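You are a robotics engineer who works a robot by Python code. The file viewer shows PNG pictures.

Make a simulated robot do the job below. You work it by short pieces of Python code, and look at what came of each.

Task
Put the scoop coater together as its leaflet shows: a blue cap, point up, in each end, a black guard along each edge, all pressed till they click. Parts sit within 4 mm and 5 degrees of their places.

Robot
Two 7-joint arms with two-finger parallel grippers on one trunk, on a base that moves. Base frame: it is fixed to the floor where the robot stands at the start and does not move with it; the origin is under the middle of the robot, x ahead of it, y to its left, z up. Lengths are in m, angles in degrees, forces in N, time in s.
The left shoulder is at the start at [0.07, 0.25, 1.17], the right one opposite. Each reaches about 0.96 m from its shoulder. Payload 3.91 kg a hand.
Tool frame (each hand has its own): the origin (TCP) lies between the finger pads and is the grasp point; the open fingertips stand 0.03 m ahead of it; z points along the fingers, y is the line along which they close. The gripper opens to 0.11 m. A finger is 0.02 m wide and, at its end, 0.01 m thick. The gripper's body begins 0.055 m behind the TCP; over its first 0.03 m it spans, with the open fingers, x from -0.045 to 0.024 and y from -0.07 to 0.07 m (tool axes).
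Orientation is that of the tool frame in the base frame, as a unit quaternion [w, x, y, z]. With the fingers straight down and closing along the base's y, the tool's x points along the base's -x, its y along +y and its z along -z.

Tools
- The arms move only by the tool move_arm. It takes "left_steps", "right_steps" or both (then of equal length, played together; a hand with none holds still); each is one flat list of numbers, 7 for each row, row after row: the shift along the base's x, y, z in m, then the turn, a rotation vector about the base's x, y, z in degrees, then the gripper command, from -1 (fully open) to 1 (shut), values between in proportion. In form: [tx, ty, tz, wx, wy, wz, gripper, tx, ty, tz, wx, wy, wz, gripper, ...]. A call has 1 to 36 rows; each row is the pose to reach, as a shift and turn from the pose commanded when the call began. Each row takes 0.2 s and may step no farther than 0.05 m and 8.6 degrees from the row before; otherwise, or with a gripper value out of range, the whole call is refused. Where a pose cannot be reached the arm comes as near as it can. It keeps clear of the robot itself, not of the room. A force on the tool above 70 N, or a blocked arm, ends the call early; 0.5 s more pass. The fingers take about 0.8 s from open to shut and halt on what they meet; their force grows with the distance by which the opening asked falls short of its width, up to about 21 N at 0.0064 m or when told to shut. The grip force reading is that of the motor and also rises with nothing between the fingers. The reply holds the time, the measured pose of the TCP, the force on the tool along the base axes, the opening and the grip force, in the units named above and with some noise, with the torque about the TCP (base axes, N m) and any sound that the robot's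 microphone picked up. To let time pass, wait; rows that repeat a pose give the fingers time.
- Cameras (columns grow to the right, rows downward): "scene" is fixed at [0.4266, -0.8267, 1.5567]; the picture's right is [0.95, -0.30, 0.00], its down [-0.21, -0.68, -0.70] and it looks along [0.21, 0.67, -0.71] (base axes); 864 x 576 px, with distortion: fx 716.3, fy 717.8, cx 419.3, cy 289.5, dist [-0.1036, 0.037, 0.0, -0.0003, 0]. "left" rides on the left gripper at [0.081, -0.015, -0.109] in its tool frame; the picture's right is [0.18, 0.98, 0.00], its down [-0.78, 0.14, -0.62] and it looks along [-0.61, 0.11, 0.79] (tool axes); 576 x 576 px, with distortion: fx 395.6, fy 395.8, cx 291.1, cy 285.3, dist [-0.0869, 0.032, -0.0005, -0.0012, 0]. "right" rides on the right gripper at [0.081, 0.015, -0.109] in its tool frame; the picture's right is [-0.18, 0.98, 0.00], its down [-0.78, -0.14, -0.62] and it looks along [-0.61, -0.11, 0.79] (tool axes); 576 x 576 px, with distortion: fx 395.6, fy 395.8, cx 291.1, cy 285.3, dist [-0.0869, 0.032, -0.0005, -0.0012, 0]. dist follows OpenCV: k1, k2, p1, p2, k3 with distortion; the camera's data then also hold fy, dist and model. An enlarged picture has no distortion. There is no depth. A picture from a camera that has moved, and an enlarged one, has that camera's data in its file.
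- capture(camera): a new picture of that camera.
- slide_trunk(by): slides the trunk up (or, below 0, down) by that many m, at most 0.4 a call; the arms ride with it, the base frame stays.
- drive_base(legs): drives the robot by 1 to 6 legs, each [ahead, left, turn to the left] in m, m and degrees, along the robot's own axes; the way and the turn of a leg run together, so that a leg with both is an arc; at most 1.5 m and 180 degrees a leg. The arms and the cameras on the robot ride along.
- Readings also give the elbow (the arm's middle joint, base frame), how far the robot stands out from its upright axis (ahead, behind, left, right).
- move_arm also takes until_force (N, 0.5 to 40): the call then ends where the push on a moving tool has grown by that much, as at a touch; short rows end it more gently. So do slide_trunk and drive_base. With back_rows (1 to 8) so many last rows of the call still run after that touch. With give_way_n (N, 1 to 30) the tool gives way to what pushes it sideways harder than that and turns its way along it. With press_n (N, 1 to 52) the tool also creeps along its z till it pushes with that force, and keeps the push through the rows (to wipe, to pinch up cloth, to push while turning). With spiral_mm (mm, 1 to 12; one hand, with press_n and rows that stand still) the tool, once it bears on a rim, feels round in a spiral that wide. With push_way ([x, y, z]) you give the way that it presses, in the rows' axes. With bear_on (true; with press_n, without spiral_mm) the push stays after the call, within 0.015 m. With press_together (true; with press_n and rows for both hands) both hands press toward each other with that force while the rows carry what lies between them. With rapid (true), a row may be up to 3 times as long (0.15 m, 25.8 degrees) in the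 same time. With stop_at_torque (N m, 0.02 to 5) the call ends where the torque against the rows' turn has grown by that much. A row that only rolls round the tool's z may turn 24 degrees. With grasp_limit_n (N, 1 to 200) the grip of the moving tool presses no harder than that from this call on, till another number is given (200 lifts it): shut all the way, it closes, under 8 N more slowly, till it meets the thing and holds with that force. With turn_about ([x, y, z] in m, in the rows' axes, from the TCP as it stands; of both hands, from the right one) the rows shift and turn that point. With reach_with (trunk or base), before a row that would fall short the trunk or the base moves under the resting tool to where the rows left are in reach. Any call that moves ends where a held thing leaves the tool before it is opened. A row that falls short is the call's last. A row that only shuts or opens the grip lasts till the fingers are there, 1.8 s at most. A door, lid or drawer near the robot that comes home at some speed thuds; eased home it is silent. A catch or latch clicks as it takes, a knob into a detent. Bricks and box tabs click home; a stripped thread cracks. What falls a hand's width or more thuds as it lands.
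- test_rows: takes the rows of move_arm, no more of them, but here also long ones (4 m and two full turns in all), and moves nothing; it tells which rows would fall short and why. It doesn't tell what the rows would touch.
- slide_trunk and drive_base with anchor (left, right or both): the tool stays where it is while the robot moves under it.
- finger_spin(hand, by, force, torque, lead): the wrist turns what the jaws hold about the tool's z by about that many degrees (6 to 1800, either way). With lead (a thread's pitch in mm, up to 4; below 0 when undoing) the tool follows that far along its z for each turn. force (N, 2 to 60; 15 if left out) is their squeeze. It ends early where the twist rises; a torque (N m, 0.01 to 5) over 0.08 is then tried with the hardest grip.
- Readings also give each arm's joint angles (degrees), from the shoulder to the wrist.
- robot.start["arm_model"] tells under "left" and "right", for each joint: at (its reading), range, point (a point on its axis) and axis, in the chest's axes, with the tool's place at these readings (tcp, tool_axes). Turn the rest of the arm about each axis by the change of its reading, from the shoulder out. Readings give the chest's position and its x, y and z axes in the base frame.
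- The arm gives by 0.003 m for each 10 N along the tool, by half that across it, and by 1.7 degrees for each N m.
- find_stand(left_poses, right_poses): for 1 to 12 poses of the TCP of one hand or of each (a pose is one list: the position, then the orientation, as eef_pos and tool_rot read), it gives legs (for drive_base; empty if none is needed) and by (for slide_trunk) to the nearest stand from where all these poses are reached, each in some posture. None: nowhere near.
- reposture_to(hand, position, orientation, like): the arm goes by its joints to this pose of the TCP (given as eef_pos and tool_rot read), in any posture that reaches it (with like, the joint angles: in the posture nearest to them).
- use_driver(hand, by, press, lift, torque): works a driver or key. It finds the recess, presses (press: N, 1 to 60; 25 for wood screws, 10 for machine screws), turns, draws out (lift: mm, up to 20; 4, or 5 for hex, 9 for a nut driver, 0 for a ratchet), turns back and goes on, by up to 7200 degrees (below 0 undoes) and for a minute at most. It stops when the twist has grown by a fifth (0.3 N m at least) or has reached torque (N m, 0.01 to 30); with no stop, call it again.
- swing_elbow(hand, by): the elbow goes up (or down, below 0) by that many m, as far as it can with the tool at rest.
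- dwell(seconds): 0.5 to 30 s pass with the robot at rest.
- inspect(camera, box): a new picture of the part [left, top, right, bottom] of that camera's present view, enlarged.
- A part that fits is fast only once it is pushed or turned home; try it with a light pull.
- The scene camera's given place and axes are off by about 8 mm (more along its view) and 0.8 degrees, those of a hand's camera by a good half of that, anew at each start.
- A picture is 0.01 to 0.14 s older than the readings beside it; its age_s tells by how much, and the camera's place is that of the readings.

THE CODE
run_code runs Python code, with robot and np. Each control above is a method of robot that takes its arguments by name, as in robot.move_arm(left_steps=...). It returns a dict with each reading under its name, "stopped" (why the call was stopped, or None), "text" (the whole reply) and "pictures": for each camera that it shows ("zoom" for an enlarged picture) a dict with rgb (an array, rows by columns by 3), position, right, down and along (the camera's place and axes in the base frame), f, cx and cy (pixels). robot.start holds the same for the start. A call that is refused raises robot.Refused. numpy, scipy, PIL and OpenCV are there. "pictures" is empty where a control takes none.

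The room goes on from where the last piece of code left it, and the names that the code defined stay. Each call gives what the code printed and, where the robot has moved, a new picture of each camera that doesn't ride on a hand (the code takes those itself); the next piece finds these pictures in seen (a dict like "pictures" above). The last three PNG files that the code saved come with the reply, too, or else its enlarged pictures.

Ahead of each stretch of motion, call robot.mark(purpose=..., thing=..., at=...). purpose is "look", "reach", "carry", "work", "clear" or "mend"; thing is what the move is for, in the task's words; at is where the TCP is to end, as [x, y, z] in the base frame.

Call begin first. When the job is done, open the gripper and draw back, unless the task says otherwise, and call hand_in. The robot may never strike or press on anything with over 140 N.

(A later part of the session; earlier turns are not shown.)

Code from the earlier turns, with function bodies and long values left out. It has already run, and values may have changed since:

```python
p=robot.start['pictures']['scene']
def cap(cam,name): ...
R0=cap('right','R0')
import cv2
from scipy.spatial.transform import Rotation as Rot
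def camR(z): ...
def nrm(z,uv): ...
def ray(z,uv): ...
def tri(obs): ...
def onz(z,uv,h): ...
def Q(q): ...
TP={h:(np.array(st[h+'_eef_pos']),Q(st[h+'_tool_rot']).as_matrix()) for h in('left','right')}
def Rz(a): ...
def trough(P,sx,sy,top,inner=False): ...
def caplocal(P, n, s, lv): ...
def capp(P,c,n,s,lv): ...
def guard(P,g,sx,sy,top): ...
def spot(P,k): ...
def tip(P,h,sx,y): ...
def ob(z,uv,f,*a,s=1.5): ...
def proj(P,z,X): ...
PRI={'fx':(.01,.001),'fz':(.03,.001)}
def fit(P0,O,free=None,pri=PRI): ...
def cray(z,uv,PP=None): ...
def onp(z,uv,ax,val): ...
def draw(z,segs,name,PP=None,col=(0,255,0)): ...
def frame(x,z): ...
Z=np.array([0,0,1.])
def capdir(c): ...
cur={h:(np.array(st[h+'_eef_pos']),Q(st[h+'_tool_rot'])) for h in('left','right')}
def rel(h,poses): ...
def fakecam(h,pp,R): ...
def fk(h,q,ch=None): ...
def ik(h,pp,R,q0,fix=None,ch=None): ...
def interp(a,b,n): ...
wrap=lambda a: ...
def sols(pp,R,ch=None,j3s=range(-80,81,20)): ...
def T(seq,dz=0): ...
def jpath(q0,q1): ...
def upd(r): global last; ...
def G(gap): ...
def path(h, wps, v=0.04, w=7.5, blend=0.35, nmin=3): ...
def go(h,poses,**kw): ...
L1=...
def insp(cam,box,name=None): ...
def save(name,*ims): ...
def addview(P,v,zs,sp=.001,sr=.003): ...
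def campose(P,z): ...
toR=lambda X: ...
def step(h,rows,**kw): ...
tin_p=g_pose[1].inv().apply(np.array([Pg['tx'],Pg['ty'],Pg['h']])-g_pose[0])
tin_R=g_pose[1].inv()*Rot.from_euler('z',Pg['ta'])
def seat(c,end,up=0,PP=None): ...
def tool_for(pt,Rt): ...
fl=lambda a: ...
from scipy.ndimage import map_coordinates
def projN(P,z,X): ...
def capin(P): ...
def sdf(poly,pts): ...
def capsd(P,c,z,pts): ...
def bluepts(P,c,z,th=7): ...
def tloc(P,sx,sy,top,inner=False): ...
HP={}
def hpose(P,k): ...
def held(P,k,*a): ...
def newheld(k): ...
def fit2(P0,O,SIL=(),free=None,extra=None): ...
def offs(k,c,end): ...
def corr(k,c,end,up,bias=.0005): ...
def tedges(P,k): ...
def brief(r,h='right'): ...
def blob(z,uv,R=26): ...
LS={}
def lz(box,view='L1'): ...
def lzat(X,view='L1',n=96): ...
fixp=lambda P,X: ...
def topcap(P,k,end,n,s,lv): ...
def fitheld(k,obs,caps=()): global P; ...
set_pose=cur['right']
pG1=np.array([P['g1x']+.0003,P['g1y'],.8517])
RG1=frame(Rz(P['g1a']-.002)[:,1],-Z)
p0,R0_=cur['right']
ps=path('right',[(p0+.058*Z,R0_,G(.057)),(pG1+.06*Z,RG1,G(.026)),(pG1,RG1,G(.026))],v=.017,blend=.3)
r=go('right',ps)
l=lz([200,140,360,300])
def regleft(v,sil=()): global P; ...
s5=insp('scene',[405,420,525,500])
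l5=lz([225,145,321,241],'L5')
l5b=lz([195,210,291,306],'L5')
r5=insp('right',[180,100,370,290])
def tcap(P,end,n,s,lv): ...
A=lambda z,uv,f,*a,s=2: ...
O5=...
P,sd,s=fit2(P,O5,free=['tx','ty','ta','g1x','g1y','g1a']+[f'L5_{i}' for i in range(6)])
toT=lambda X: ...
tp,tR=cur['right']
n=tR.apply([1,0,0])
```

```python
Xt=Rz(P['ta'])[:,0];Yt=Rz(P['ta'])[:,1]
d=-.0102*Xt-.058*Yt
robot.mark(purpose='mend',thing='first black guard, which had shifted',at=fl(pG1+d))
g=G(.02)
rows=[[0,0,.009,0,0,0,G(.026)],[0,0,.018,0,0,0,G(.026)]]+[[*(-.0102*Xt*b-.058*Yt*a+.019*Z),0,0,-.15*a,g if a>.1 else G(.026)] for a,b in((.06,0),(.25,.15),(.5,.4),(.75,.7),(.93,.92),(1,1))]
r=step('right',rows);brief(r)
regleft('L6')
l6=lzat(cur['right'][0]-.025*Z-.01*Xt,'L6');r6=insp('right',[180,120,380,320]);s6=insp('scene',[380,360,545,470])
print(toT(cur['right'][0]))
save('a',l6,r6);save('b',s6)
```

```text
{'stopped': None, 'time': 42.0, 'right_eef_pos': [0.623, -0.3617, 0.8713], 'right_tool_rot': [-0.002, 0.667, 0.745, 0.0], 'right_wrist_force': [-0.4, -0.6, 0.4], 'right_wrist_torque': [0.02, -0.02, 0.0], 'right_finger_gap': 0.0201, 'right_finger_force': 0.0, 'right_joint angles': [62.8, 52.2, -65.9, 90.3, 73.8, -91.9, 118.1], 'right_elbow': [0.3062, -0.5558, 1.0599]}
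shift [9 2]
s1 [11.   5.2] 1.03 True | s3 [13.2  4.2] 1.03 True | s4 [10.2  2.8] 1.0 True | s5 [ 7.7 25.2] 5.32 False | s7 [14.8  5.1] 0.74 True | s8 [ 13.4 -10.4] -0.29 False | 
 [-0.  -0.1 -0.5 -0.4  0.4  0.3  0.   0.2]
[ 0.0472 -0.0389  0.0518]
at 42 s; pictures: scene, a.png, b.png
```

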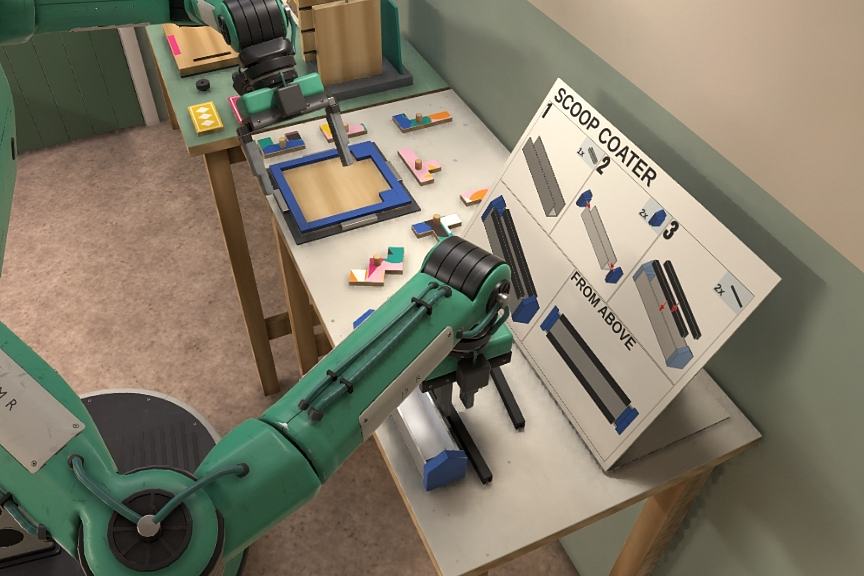

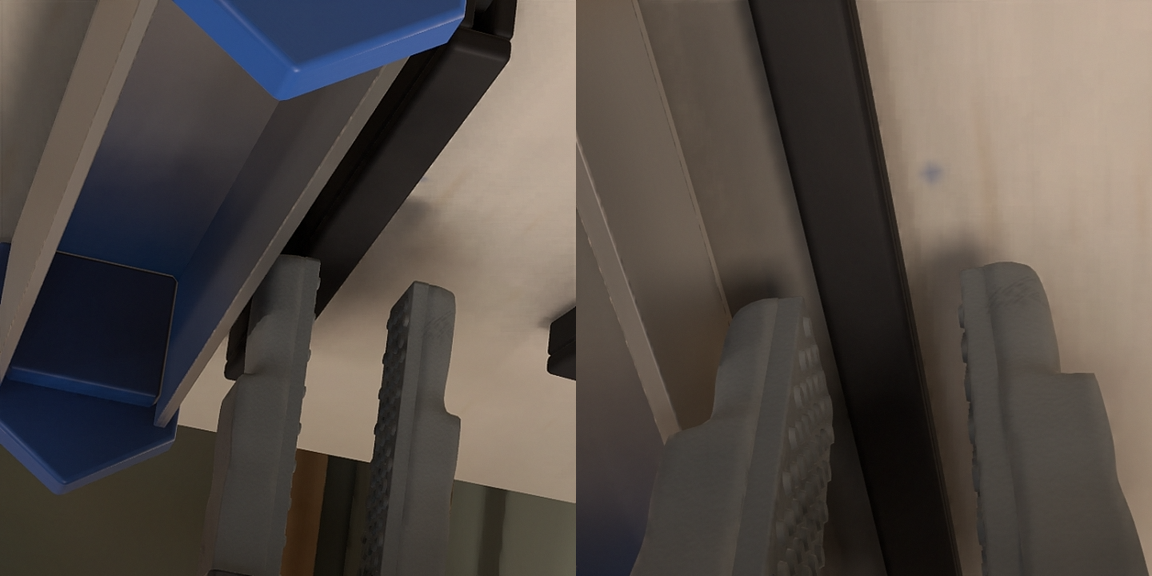

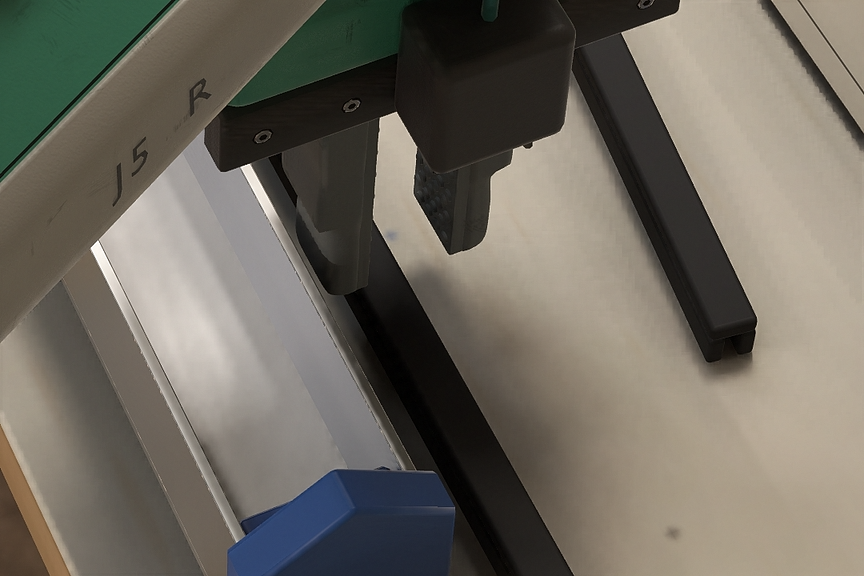

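```python
tp,tR=cur['right'];n=tR.apply([1,0,0]);tl=lambda X:(tR.inv().apply(X-tp)*1000).round(1)
for uv in[(92,436),(226,298),(388,268),(519,373)]:
    o,d=cray(r6,uv);print('finger',tl(o+d*((tp+.0098*n-o)@n)/(d@n)))
for uv in[(174,0),(240,290),(309,575),(273,0),(331,330)]: print('guard',tl(onp(r6,uv,2,.8325)))
for uv in[(0,139),(103,430)]: print('wall',tl(onp(r6,uv,2,.8595)))
for uv in[(321,259),(237,376),(415,281),(461,418)]:
    o,d=cray(l6,uv);X=o+d*((tp+.0098*n-o)@n)/(d@n);print('left',tl(X),toT(X))
print(proj(P,l6,trough(P,1,-1,1)),proj(P,l6,tcap(P,1,'pt',1,1)),proj(P,l6,guard(P,'g1',1,1,1)))
```

```text
finger [  9.8 -22.9   4.9]
finger [ 9.8 -8.6 34.1]
finger [ 9.8 14.1 35.4]
finger [ 9.8 27.7  5.1]
guard [48.  -6.6 39. ]
guard [ 8.2 -7.3 38.8]
guard [-47.6  -7.4  38.7]
guard [45.9  5.2 38.9]
guard [-0.4  4.4 38.8]
wall [ 44.  -23.7  12. ]
wall [  5.8 -23.9  11.9]
left [ 9.8 -8.9 29.8] [ 0.0383 -0.0291  0.0221]
left [  9.8 -23.4  -0.4] [ 0.0237 -0.0292  0.0524]
left [ 9.8 12.5 29.4] [ 0.0596 -0.0289  0.0224]
left [ 9.8 26.3  0.3] [ 0.0735 -0.0289  0.0515]
[164.4452 427.1395] [279.0395  99.6169] [510.2316  57.8491]
at 42 s; pictures: none, as the robot has not moved
```

```python
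def camtool(z):
    M=camR(z)@camR(R0).T;return np.array(z['position'])+M@(TP['right'][0]-R0['position']),Rot.from_matrix(M@TP['right'][1])
tp,tR=camtool(r6);print(tp-cur['right'][0]);n=tR.apply([1,0,0])
for uv in[(92,436),(226,298),(388,268),(519,373)]:
    o,d=cray(r6,uv);print('finger',tl(o+d*((tp+.0096*n-o)@n)/(d@n)))
for hz in(0,.002):
  for uv in[(174,0),(240,290),(309,575),(273,0),(331,330)]: print('guard',tl(onp(r6,uv,2,.8322-hz)),end=' ')
  for uv in[(0,139),(103,430)]: print('wall',tl(onp(r6,uv,2,.8593-hz)),end=' ')
  for uv in[(60,0),(153,318)]: print('wallfoot',tl(onp(r6,uv,2,.8195-hz)),end=' ')
  print()
```

```text
[ 0.0027  0.0034 -0.0006]
finger [  9.6 -24.4   0.1]
finger [  9.6 -10.6  28. ]
finger [ 9.6 11.2 29.1]
finger [ 9.6 24.3  0.1]
guard [44.8 -9.6 38.7] guard [  5.  -10.3  38.5] guard [-50.9 -10.7  38.2] guard [42.7  2.2 38.7] guard [-3.7  1.3 38.4] wall [ 40.9 -26.7  11.6] wall [  2.7 -27.   11.5] wallfoot [ 44.4 -26.6  51.5] wallfoot [ -4.1 -27.2  51.2] 
guard [44.3 -9.9 40.7] guard [  3.9 -10.7  40.5] guard [-52.7 -11.   40.2] guard [42.2  2.  40.7] guard [-4.9  1.2 40.4] wall [ 40.2 -27.4  13.6] wall [  1.4 -27.7  13.5] wallfoot [ 43.9 -27.1  53.5] wallfoot [ -5.1 -27.7  53.2]
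at 42 s; pictures: none, as the robot has not moved
```

```python
robot.mark(purpose='reach',thing='first black guard',at=fl(cur['right'][0]-.02*Z))
g=G(.02)
r=step('right',[[*(a*Xt+b*Z),0,0,-.2,g] for a,b in((-.0024,-.004),(-.0024,-.0095),(-.0009,-.012),(-.0005,-.016),(-.0005,-.0197))],until_force=5);brief(r)
if r['stopped'] is None and r['right_eef_pos'][2]<.854:
    r=step('right',[[0,0,0,0,0,0,1]]);brief(r)
regleft('L7')
l7=lzat(cur['right'][0]-.025*Z+.03*Yt,'L7');c=cap('right','c');s7=insp('scene',[405,420,525,500]);save('a',s7,l7)
```

```text
{'stopped': "stopped in row 5 (right hand): the force on the tool changed by as much as was asked; the commanded pose now lies on the row's line, as far along as the tool got", 'time': 43.5, 'right_eef_pos': [0.6218, -0.3618, 0.8594], 'right_tool_rot': [-0.003, 0.667, 0.745, -0.001], 'right_wrist_force': [-0.4, -0.7, -0.1], 'right_wrist_torque': [-0.01, -0.01, 0.01], 'right_finger_gap': 0.0201, 'right_finger_force': 0.0, 'right_joint angles': [62.3, 52.2, -67.1, 90.0, 73.6, -90.4, 118.0], 'right_elbow': [0.3038, -0.5541, 1.0561]}
shift [7 4]
s1 [8.2 6.8] 1.01 True | s3 [11.2  6.1] 1.04 True | s4 [8.2 4.3] 1.0 True | s5 [ 2.7 -5.2] 5.75 False | s7 [13.   6.3] 0.76 True | s8 [0.6 6.2] -0.49 False | 
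 [ 0.2 -0.3 -0.3 -0.8  0.2  0.6 -0.1  0.4]
at 44 s; pictures: scene, c.png, a.png
```

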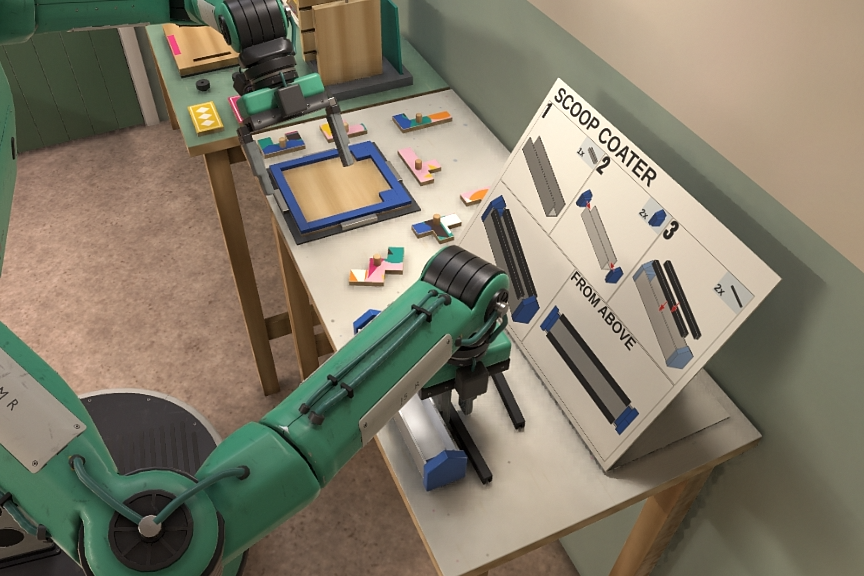

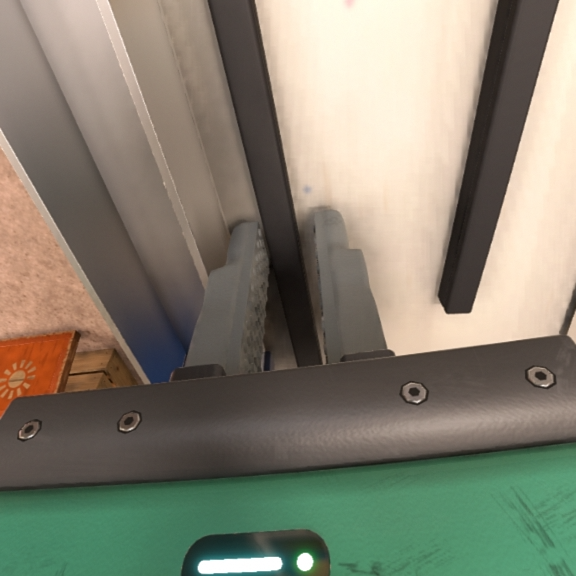

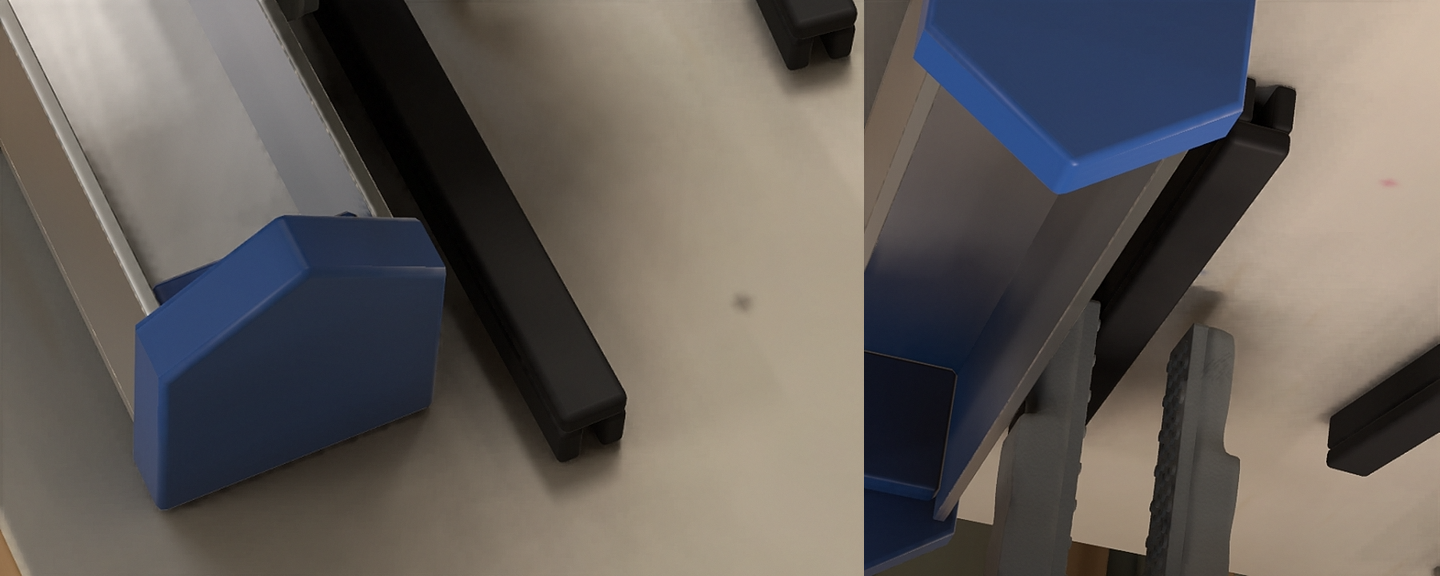

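```python
r=step('right',[[*(a*Xt+b*Z),0,0,0,g] for a,b in((.0025,.0003),(.0035,-.002),(.004,-.005),(.004,-.0078))],until_force=5);brief(r)
if r['stopped'] is None and r['right_eef_pos'][2]<.854:
    r=step('right',[[0,0,0,0,0,0,1]]);brief(r)
regleft('L7')
l7=lzat(cur['right'][0]-.025*Z+.03*Yt,'L7');c=cap('right','c');s7=insp('scene',[405,420,525,500]);save('a',s7,l7)
```

```text
{'stopped': None, 'time': 44.7, 'right_eef_pos': [0.6281, -0.3613, 0.852], 'right_tool_rot': [-0.002, 0.667, 0.745, 0.0], 'right_wrist_force': [-1.1, -0.2, -0.4], 'right_wrist_torque': [0.02, -0.01, -0.03], 'right_finger_gap': 0.0201, 'right_finger_force': 0.2, 'right_joint angles': [61.9, 51.4, -67.2, 88.6, 73.1, -89.7, 117.5], 'right_elbow': [0.3079, -0.5511, 1.0556]}
{'stopped': None, 'time': 45.3, 'right_eef_pos': [0.6289, -0.3622, 0.8531], 'right_tool_rot': [-0.004, 0.667, 0.745, 0.0], 'right_wrist_force': [-0.3, 0.1, -0.3], 'right_mean force': [0.22, 0.01, 0.38], 'right_wrist_torque': [-0.01, -0.02, -0.01], 'right_finger_gap': 0.0113, 'right_finger_force': 21.0, 'right_joint angles': [62.0, 51.5, -67.1, 88.6, 73.2, -89.8, 117.4], 'right_elbow': [0.3056, -0.5484, 1.0534]}
shift [10  2]
s1 [11.1  5.1] 1.0 True | s3 [13.6  4.3] 1.04 True | s4 [10.9  2.4] 1.0 True | s5 [ 4.4 12.5] 5.66 False | s7 [15.2  5.4] 0.77 True | s8 [ 13.9 -11.1] -0.37 False | 
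 [ 0.1 -0.3 -0.3 -0.5  0.2  0.5 -0.1  0.2]
at 45 s; pictures: scene, c.png, a.png
```

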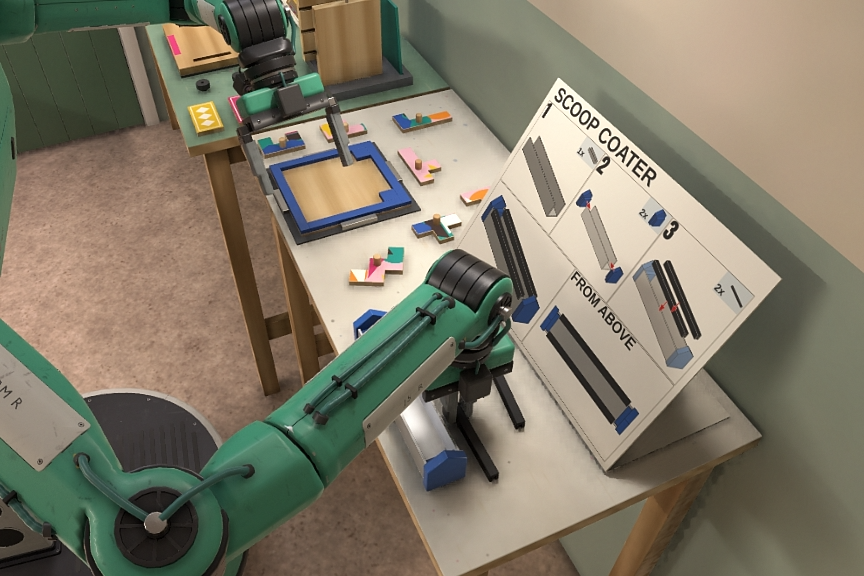

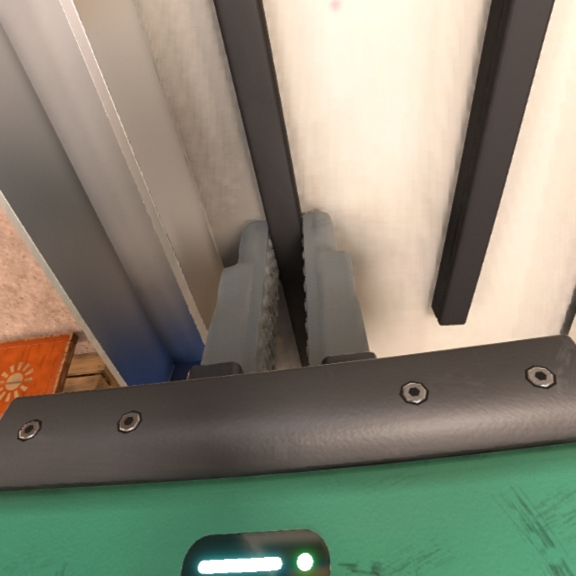

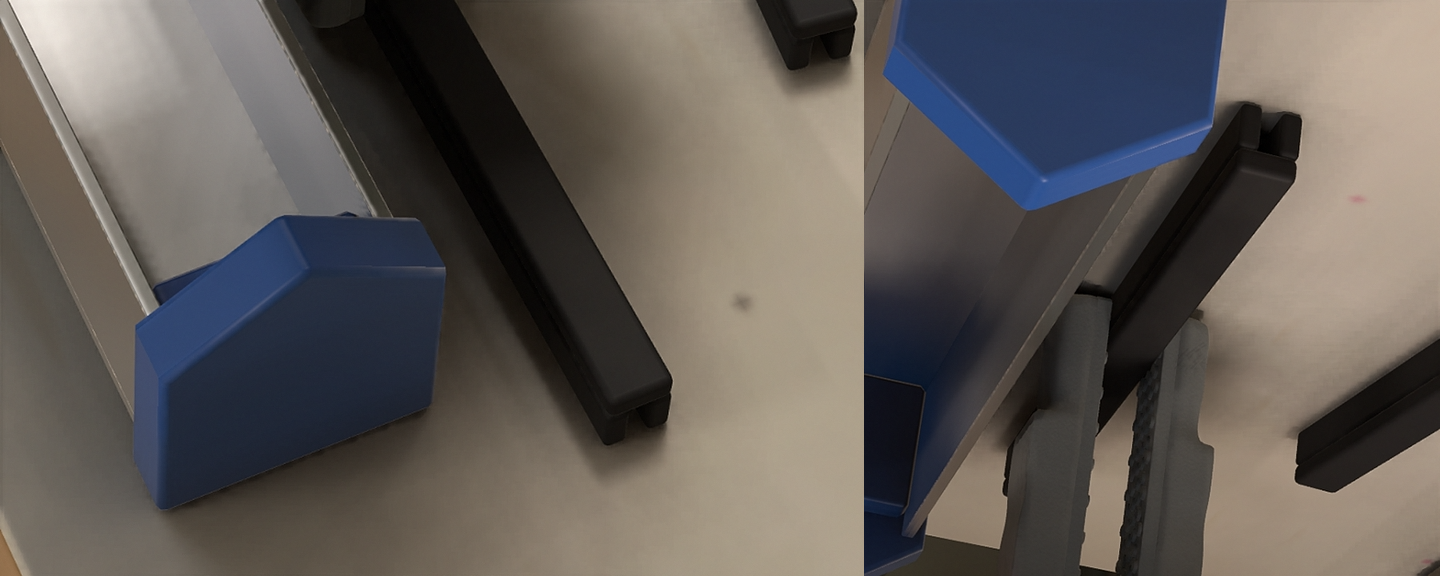

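```python
def edgepts(z,fn,t0=0,t1=1,R=5,n=60,sign=0,th=1.2):
    a,b=fn(P);uv,_=projN(P,z,a+np.outer(np.linspace(t0,t1,n),b-a));d=uv[-1]-uv[0];d/=np.linalg.norm(d);nn=np.array([-d[1],d[0]])
    g=cv2.GaussianBlur(z['rgb'].astype(np.float32).mean(2),(0,0),.8);hh,ww=g.shape;out=[];ss=np.arange(-R,R+.01,.25)
    for q in uv:
        if not(8<q[0]<ww-8 and 8<q[1]<hh-8): continue
        pr=np.mean([map_coordinates(g,((q+k*d)+np.outer(ss,nn)).T[::-1],order=1) for k in range(-3,4)],0)
        gr=np.convolve(np.gradient(pr)*4,np.ones(5)/5,'same');gr=np.abs(gr) if sign==0 else gr*sign;i=gr.argmax()
        if gr[i]>th and 2<i<len(ss)-3: out.append(q+ss[i]*nn)
    return np.array(out).reshape(-1,2)
def lres(P,z,fn,q):
    uv,_=projN(P,z,np.array(fn(P)));d=uv[1]-uv[0];d/=np.linalg.norm(d);return (q-uv[0])@np.array([-d[1],d[0]])
wall=lambda sx,inner:(lambda P:(trough(P,sx,-1,1,inner),trough(P,sx,1,1,inner)))
l7b=lzat(trough(P,0,-.3,1),'L7')
E=[]
for z,sx,i,t0,t1 in[(s7,-1,0,.05,.3),(s7,-1,1,.05,.3),(s5,1,0,.05,.3),(s5,1,1,.05,.3),(l7b,-1,0,.02,.75),(l7b,-1,1,.02,.75),(l7b,1,0,.02,.7),(l7b,1,1,.02,.7)]:
    fn=wall(sx,i);q=edgepts(z,fn,t0,t1,4);e=lres(P,z,fn,q);print(z['cam'],sx,i,len(q),np.median(e).round(2),e.std().round(2));E.append((z,fn,q))
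O7=[A(s7,(606,403),guard,'g1',-1,-1,1),A(s7,(674,377),guard,'g1',1,-1,1),A(s7,(604,447),guard,'g1',-1,-1,0),A(s7,(667,423),guard,'g1',1,-1,0),A(l7,(378,100),guard,'g1',-1,1,0),A(l7,(439,115),guard,'g1',1,1,0),A(l7,(432,180),guard,'g1',1,1,1)]
P,sd,s=fit2(P,O7,free=['tx','ta','g1x','g1y','g1a'],extra=lambda P:[lres(P,z,fn,q)/2 for z,fn,q in E])
print(s.fun[:14].round(1),[np.median(lres(P,z,fn,q)).round(2) for z,fn,q in E]);print({k:round(float(P[k]),4) for k in['tx','ty','ta','g1x','g1y','g1a']})
Xt=Rz(P['ta'])[:,0];Yt=Rz(P['ta'])[:,1]
def wallc(sx): return np.array([P['tx'],P['ty'],P['h']+P['TH']])+sx*(P['TW']-P['tw'])/2*Rz(P['ta'])[:,0]
gc=np.array([P['g1x'],P['g1y'],P['h']]);d=wallc(1)+.004*Z-gc;dR=Rot.from_euler('z',P['ta']-P['g1a']);print(d,gc-cur['right'][0])
p0,R0_=cur['right'];GIN=(R0_.inv().apply(gc-p0),R0_.inv()*Rot.from_euler('z',P['g1a']))
ps=path('right',[(p0+.045*Z+.03*Yt,R0_,1),(p0+d+.012*Z+.012*Xt,dR*R0_,1),(p0+d+.009*Z,dR*R0_,1),(p0+d,dR*R0_,1)],v=.012,blend=.25)
for a,R,g in ps: print(toT(a-p0+gc))
```

```text
scene -1 0 51 0.0 0.22
scene -1 1 56 -0.25 0.84
scene 1 0 37 -0.75 0.21
scene 1 1 39 0.5 0.08
left -1 0 58 -0.5 0.44
left -1 1 60 -0.5 0.42
left 1 0 60 0.25 0.58
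left 1 1 59 -0.75 0.42
[ 1.8  1.3 -0.4  1.3 -0.1 -0.3 -0.2 -1.2  0.7 -0.2 -0.2 -0.1 -0.  -1.1] [np.float64(0.39), np.float64(0.19), np.float64(-0.39), np.float64(0.84), np.float64(-0.06), np.float64(-0.05), np.float64(0.48), np.float64(-0.4)]
{'tx': 0.5718, 'ty': -0.3279, 'ta': 0.1048, 'g1x': 0.6281, 'g1y': -0.3619, 'g1a': 0.1097}
[-0.0359  0.0361  0.0437] [-0.0008  0.0003 -0.0336]
[ 0.0524 -0.037   0.004 ]
[ 0.0524 -0.0317  0.0119]
[ 0.0524 -0.0251  0.0218]
[ 0.0524 -0.0185  0.0317]
[ 0.0517 -0.012   0.0413]
[ 0.046  -0.0066  0.0484]
[ 0.0363 -0.0022  0.0532]
[ 0.0261 -0.0001  0.0534]
[ 0.0205 -0.      0.0485]
[ 0.0205 -0.      0.0437]
at 45 s; pictures: 172_zoom.png
```

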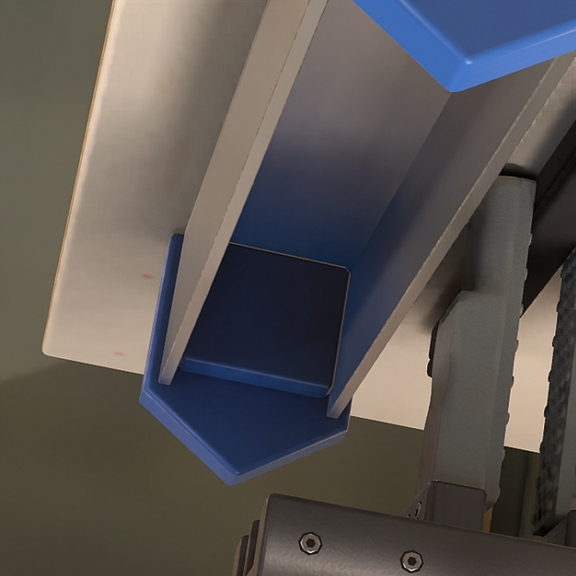

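```python
robot.mark(purpose='carry',thing='first black guard, onto the far edge',at=fl(p0+d-.012*Z))
r=go('right',ps);brief(r)
def gpose(P,k):
    pp,R=HP[k];e=np.array([P[f'{k}_{i}'] for i in range(6)]);dR=Rot.from_rotvec(e[3:]);return pp+e[:3]+R.apply(GIN[0]),dR*R*GIN[1]
def gh(P,k,sx,sy,top): pt,Rt=gpose(P,k);return pt+Rt.apply([sx*P['GW']/2,sy*P['GL']/2,P['GH']*top])
def szat(X,w=120):
    u,v=proj(P,p,X);return insp('scene',[u-w/2,v-w/3,u+w/2,v+w/3])
def lookg(k,v):
    newheld(k);regleft(v)
    s=szat(gh(P,k,0,-.8,0));l=lzat(gh(P,k,0,.6,0),v);l2=lzat(gh(P,k,0,-.5,0),v);c=cap('right','c');c['cam']='right'
    print('scene',[(a,proj(P,s,gh(P,k,*a)).round(1)) for a in[(-1,-1,1),(1,-1,1),(-1,-1,0),(1,-1,0)]])
    print('left',[(a,proj(P,l,gh(P,k,*a)).round(1)) for a in[(-1,1,0),(1,1,0),(1,1,1)]],[(a,proj(P,l2,gh(P,k,*a)).round(1)) for a in[(-1,-1,1),(1,-1,1),(-1,-1,0)]])
    br=lambda z:(255*(z['rgb']/255.)**.6).astype(np.uint8)
    save('a',br(s));save('b',br(l),br(l2));return s,l,l2,c
s8,l8,l8b,c8=lookg('k1','L8')
```

```text
{'stopped': None, 'time': 47.8, 'right_eef_pos': [0.5925, -0.325, 0.8971], 'right_tool_rot': [-0.002, 0.671, 0.742, -0.004], 'right_wrist_force': [0.0, 0.6, -0.2], 'right_wrist_torque': [-0.02, 0.01, 0.01], 'right_finger_gap': 0.0113, 'right_finger_force': 20.0, 'right_joint angles': [63.1, 52.7, -65.2, 99.2, 74.7, -95.5, 126.5], 'right_elbow': [0.3037, -0.5567, 1.0623]}
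shift [8 3]
s1 [10.1  5.7] 1.01 True | s3 [12.8  4.6] 1.02 True | s4 [9.9 3.2] 0.99 True | s5 [14.8  4.8] 1.2 True | s7 [14.4  5.4] 0.36 False | s8 [ 3.1 16.3] 0.44 False | 
 [ 0.1  0.   0.1 -0.3  0.1  0.1 -0.4  0.1]
scene [((-1, -1, 1), array([452.2, 350. ])), ((1, -1, 1), array([519. , 325.2])), ((-1, -1, 0), array([449.6, 395.8])), ((1, -1, 0), array([515.6, 371.2]))]
left [((-1, 1, 0), array([331. , 189.6])), ((1, 1, 0), array([400. , 206.4])), ((1, 1, 1), array([391.6, 279.8]))] [((-1, -1, 1), array([227.8, 408.1])), ((1, -1, 1), array([276.2, 417.3])), ((-1, -1, 0), array([235.7, 355.7]))]
at 48 s; pictures: scene, c.png, a.png, b.png
```

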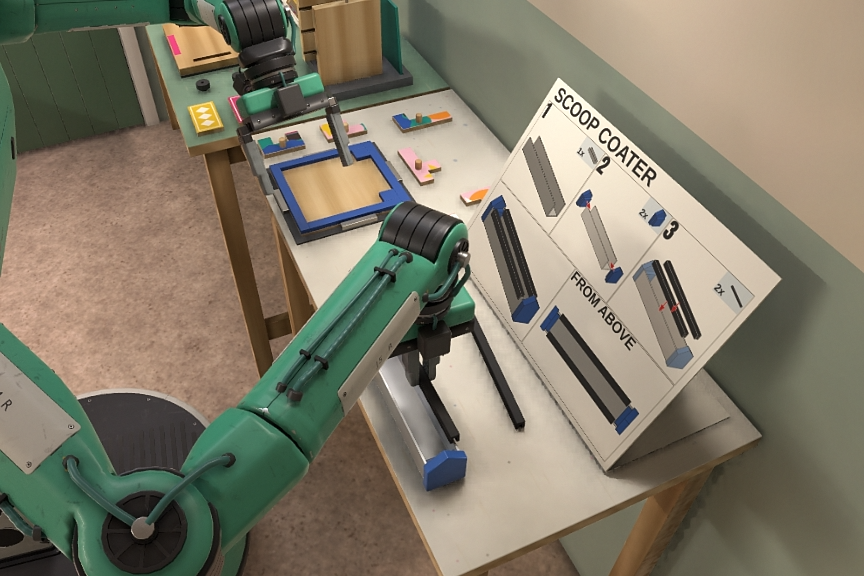

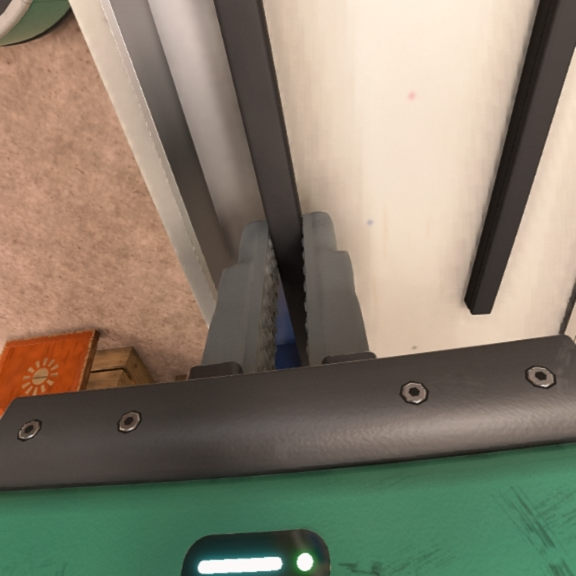

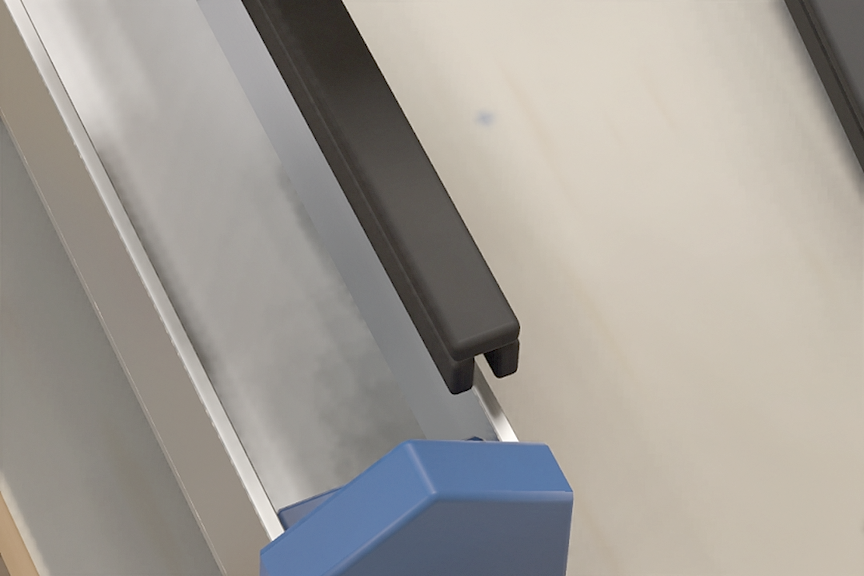

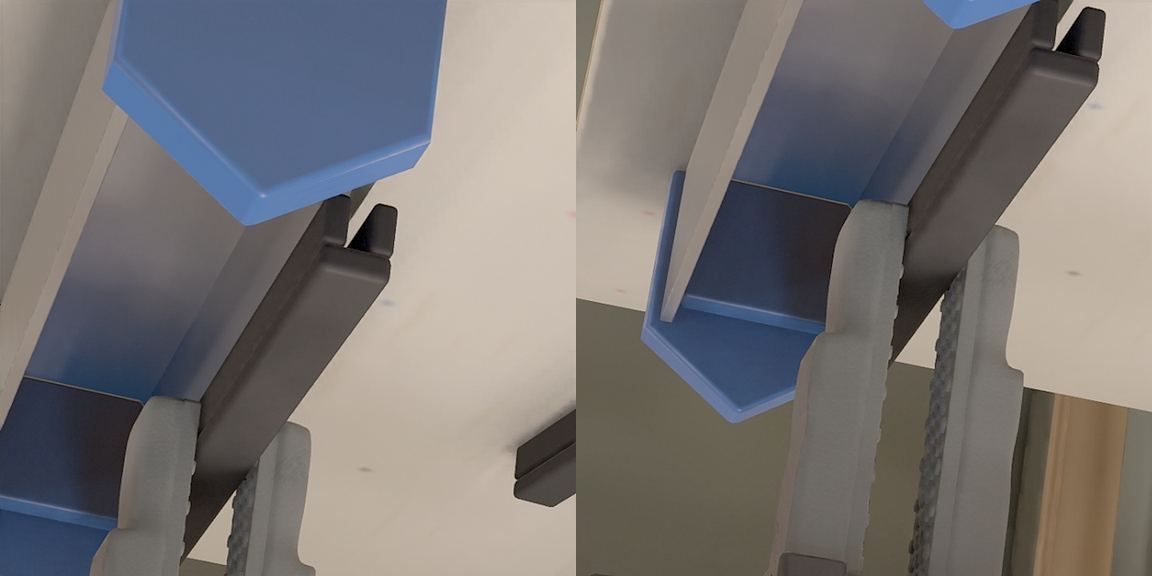

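```python
P['gr']=.0002;PRI['gr']=(.0002,.0003)
def fitg(k,s,l,sx,pts=()):
    global P
    def ge(sx,top):
        def fn(P):
            pt,Rt=gpose(P,k);return tuple(pt+Rt.apply([sx*(P['GW']/2-P['gr']),y*P['GL']/2,P['GH']*top]) for y in(-1,1))
        return fn
    E=[]
    for z,a,t0,t1 in[(s,(1,1),.03,.35),(s,(-1,0),.03,.35),(l,(1,1),.58,.96),(l,(-1,0),.58,.96)]:
        fn=ge(*a);q=edgepts(z,fn,t0,t1,8);e=lres(P,z,fn,q);print(z['cam'],a,len(q),np.median(e).round(2),e.std().round(2));E.append((z,fn,q))
    PRI[f'{k}_2']=(0,.0007);PRI[f'{k}_3']=(0,.004);PRI[f'{k}_4']=(0,.004)
    P,sd,so=fit2(P,[A(z,uv,gh,k,*a) for z,uv,a in pts],free=[f'{k}_{i}' for i in range(6)]+['gr'],extra=lambda P:[lres(P,z,fn,q)/3 for z,fn,q in E])
    print([np.median(lres(P,z,fn,q)).round(2) for z,fn,q in E],so.fun[:2*len(pts)].round(1),P['gr'])
    w0=toT(wallc(sx));print('ends mm',[((toT(gh(P,k,0,y,0))-w0)*1000).round(2) for y in(-1,0,1)])
    pt,Rt=gpose(P,k);dR=Rot.from_euler('z',P['ta'])*Rt.inv();tcp=HP[k][0];d=wallc(sx)+dR.apply(tcp-pt)-tcp;w=dR.as_rotvec(degrees=True);print(d*1000,w);return d,w
d,w=fitg('k1',s8,l8,1,[(s8,(521,326),(1,-1,1)),(s8,(451,396),(-1,-1,0)),(s8,(517,372),(1,-1,0)),(l8,(399,207),(1,1,0)),(l8,(390,281),(1,1,1))])
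```

```text
scene (1, 1) 58 2.25 0.23
scene (-1, 0) 60 0.0 0.21
left (1, 1) 60 -0.25 0.22
left (-1, 0) 60 -1.5 0.23
[np.float64(0.27), np.float64(-0.06), np.float64(-0.26), np.float64(0.03)] [ 0.1 -0.2  0.4  0.2  0.4 -0.2 -0.5 -0.3 -0.2 -0.6] 4.379579429153118e-05
ends mm [array([ -0.64, -99.12,   5.02]), array([-0.44,  0.73,  4.24]), array([ -0.23, 100.58,   3.45])]
[ 0.4184 -0.9533 -4.235 ] [ 0.47   -0.1588  0.1189]
at 48 s; pictures: none, as the robot has not moved
```

```python
robot.mark(purpose='work',thing='first black guard, pressed on till it clicks',at=fl(cur['right'][0]+d-.008*Z))
z0=cur['right'][0][2]
r=step('right',[[d[0],d[1],-k,*w,1] for k in(.0012,.003,.005,.008,.011,.013,.015,.0165)],until_force=16);brief(r);print(cur['right'][0][2]-z0)
s9,l9,l9b,c9=lookg('k2','L9')
```

```text
{'stopped': None, 'time': 49.6, 'right_eef_pos': [0.5921, -0.3271, 0.8842], 'right_tool_rot': [-0.003, 0.671, 0.742, 0.001], 'right_wrist_force': [-1.3, 0.6, 9.3], 'right_wrist_torque': [-0.09, -0.01, 0.02], 'right_finger_gap': 0.0113, 'right_finger_force': 21.3, 'right_joint angles': [62.8, 53.1, -66.7, 98.7, 74.5, -93.1, 126.0], 'right_elbow': [0.3024, -0.5593, 1.06], 'heard': 'snap'}
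-0.012900000000000023
shift [10  5]
s1 [12.8  6.5] 1.02 True | s3 [14.5  4. ] 1.02 True | s4 [11.4  4.2] 0.99 True | s5 [16.6  3.8] 1.21 True | s7 [16.4  4.5] 0.41 False | s8 [ 3.5 17.9] -0.86 False | 
 [-0.1 -0.1  0.2 -0.1  0.2  0.1 -0.4  0.1]
scene [((-1, -1, 1), array([451.7, 351.8])), ((1, -1, 1), array([517.7, 326.8])), ((-1, -1, 0), array([449.3, 395.8])), ((1, -1, 0), array([514.6, 370.9]))]
left [((-1, 1, 0), array([332.7, 187.6])), ((1, 1, 0), array([400.3, 205.1])), ((1, 1, 1), array([391.4, 276.6]))] [((-1, -1, 1), array([230.4, 408.3])), ((1, -1, 1), array([278.1, 417.9])), ((-1, -1, 0), array([238.5, 356.8]))]
at 50 s; pictures: scene, c.png, a.png, b.png
```

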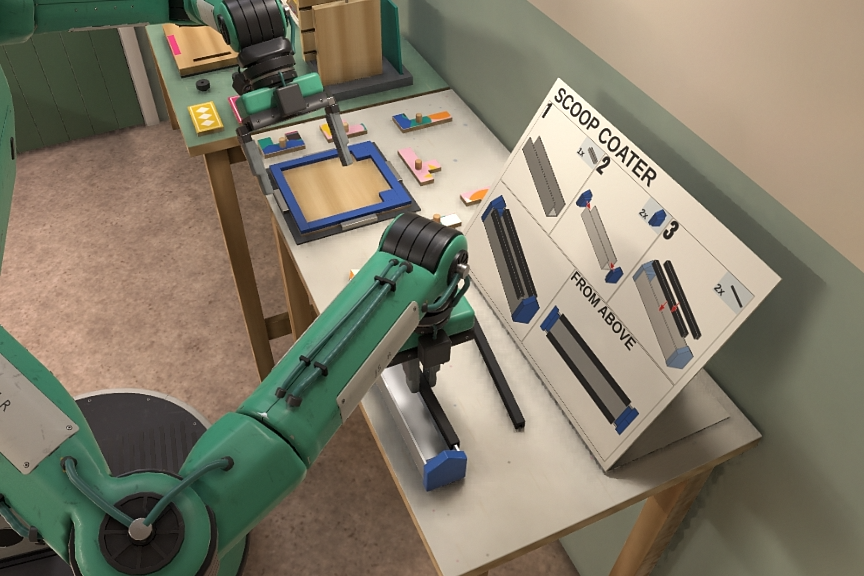

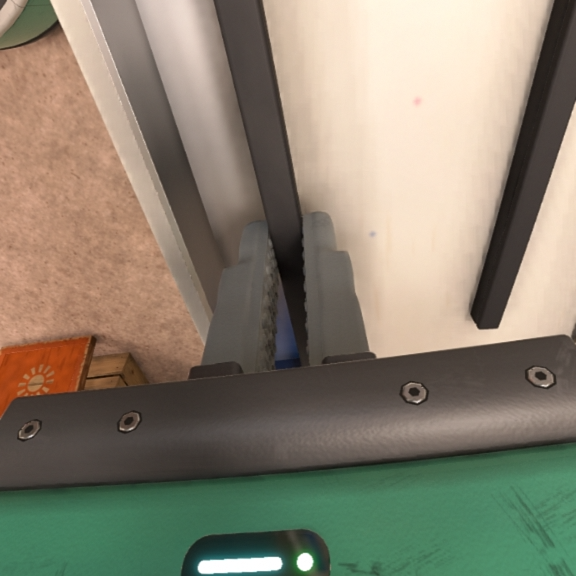

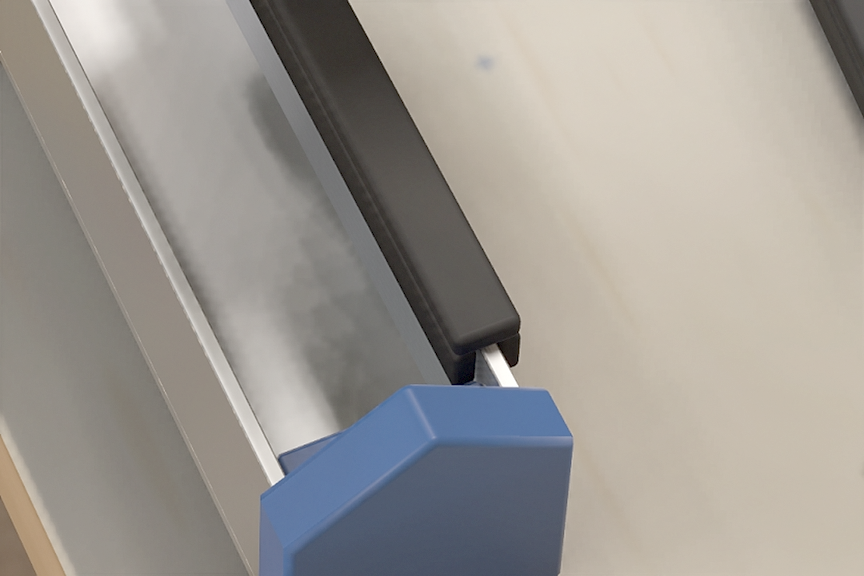

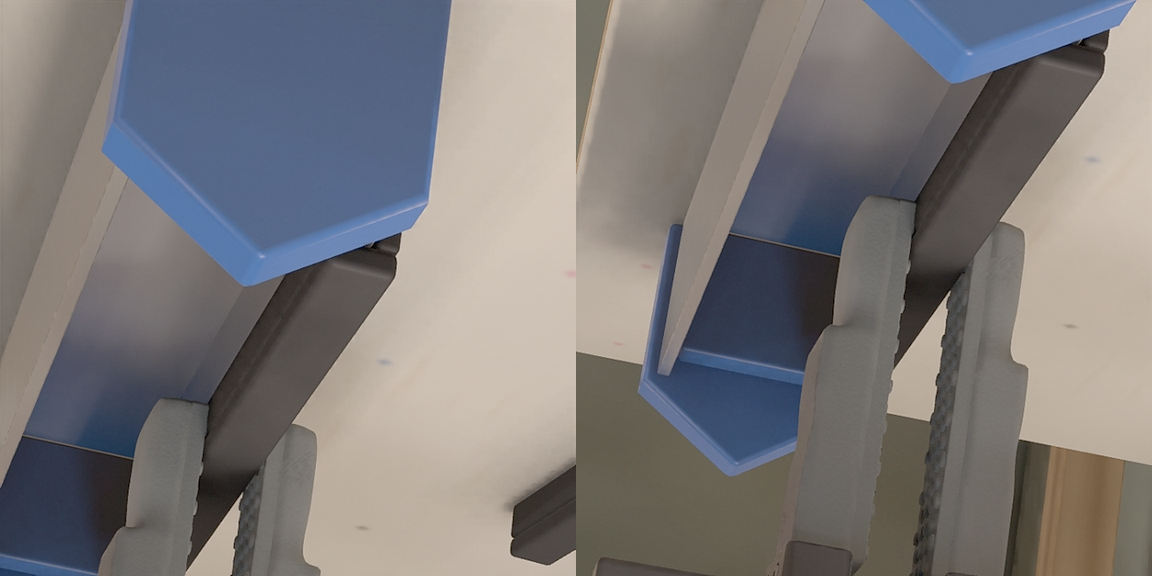

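```python
robot.mark(purpose='work',thing='first black guard, light pull to check',at=fl(cur['right'][0]+.0015*Z))
r=step('right',[[0,0,k,0,0,0,1] for k in(.003,.0052,.0052,.0052,.0052)]);brief(r)
sp=insp('scene',[405,420,525,500])
held_ok=r['right_mean force'][2]<-.9
if held_ok:
    robot.mark(purpose='clear',thing='first black guard',at=fl(cur['right'][0]+.03*Z))
    r=step('right',[[0,0,-.0017,0,0,0,1],[0,0,-.0017,0,0,0,G(.032)]]);brief(r)
    pG2=np.array([P['g2x'],P['g2y'],.852]);RG2=frame(Rz(P['g2a'])[:,1],-Z);p0,R0_=cur['right']
    robot.mark(purpose='reach',thing='second black guard',at=fl(pG2))
    r=go('right',path('right',[(p0+.035*Z,R0_,G(.032)),(pG2+.065*Z-.02*Xt,RG2,G(.032)),(pG2+.03*Z,RG2,G(.032))],v=.022,blend=.25));brief(r)
c=cap('right','c');c['cam']='right';save('a',sp)
draw(c,[(guard(P,'g2',sx,-.9,1),guard(P,'g2',sx,.5,1)) for sx in(-1,1)],'c')
```

```text
{'stopped': None, 'time': 50.7, 'right_eef_pos': [0.5924, -0.3275, 0.8842], 'right_tool_rot': [-0.004, 0.671, 0.742, 0.0], 'right_wrist_force': [-0.5, 0.5, -1.1], 'right_mean force': [-0.03, 0.44, -1.63], 'right_wrist_torque': [-0.06, -0.08, 0.02], 'right_finger_gap': 0.0113, 'right_finger_force': 21.0, 'right_joint angles': [62.8, 53.1, -66.6, 98.7, 74.6, -93.3, 126.1], 'right_elbow': [0.3024, -0.5593, 1.06]}
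{'stopped': None, 'time': 51.7, 'right_eef_pos': [0.593, -0.3264, 0.8833], 'right_tool_rot': [-0.005, 0.67, 0.742, 0.001], 'right_wrist_force': [0.2, -0.7, 0.6], 'right_wrist_torque': [0.03, -0.01, -0.01], 'right_finger_gap': 0.0321, 'right_finger_force': 0.0, 'right_joint angles': [62.8, 53.0, -66.6, 98.6, 74.6, -93.3, 126.0], 'right_elbow': [0.3006, -0.56, 1.0597]}
{'stopped': None, 'time': 54.1, 'right_eef_pos': [0.6955, -0.3049, 0.882], 'right_tool_rot': [0.001, 0.712, 0.702, 0.001], 'right_wrist_force': [0.3, 0.5, 0.2], 'right_wrist_torque': [-0.01, -0.02, 0.0], 'right_finger_gap': 0.0321, 'right_finger_force': 0.0, 'right_joint angles': [67.9, 39.3, -67.3, 76.2, 71.3, -93.4, 123.6], 'right_elbow': [0.3678, -0.4898, 1.056]}
at 54 s; pictures: scene, a.png, c.png
```

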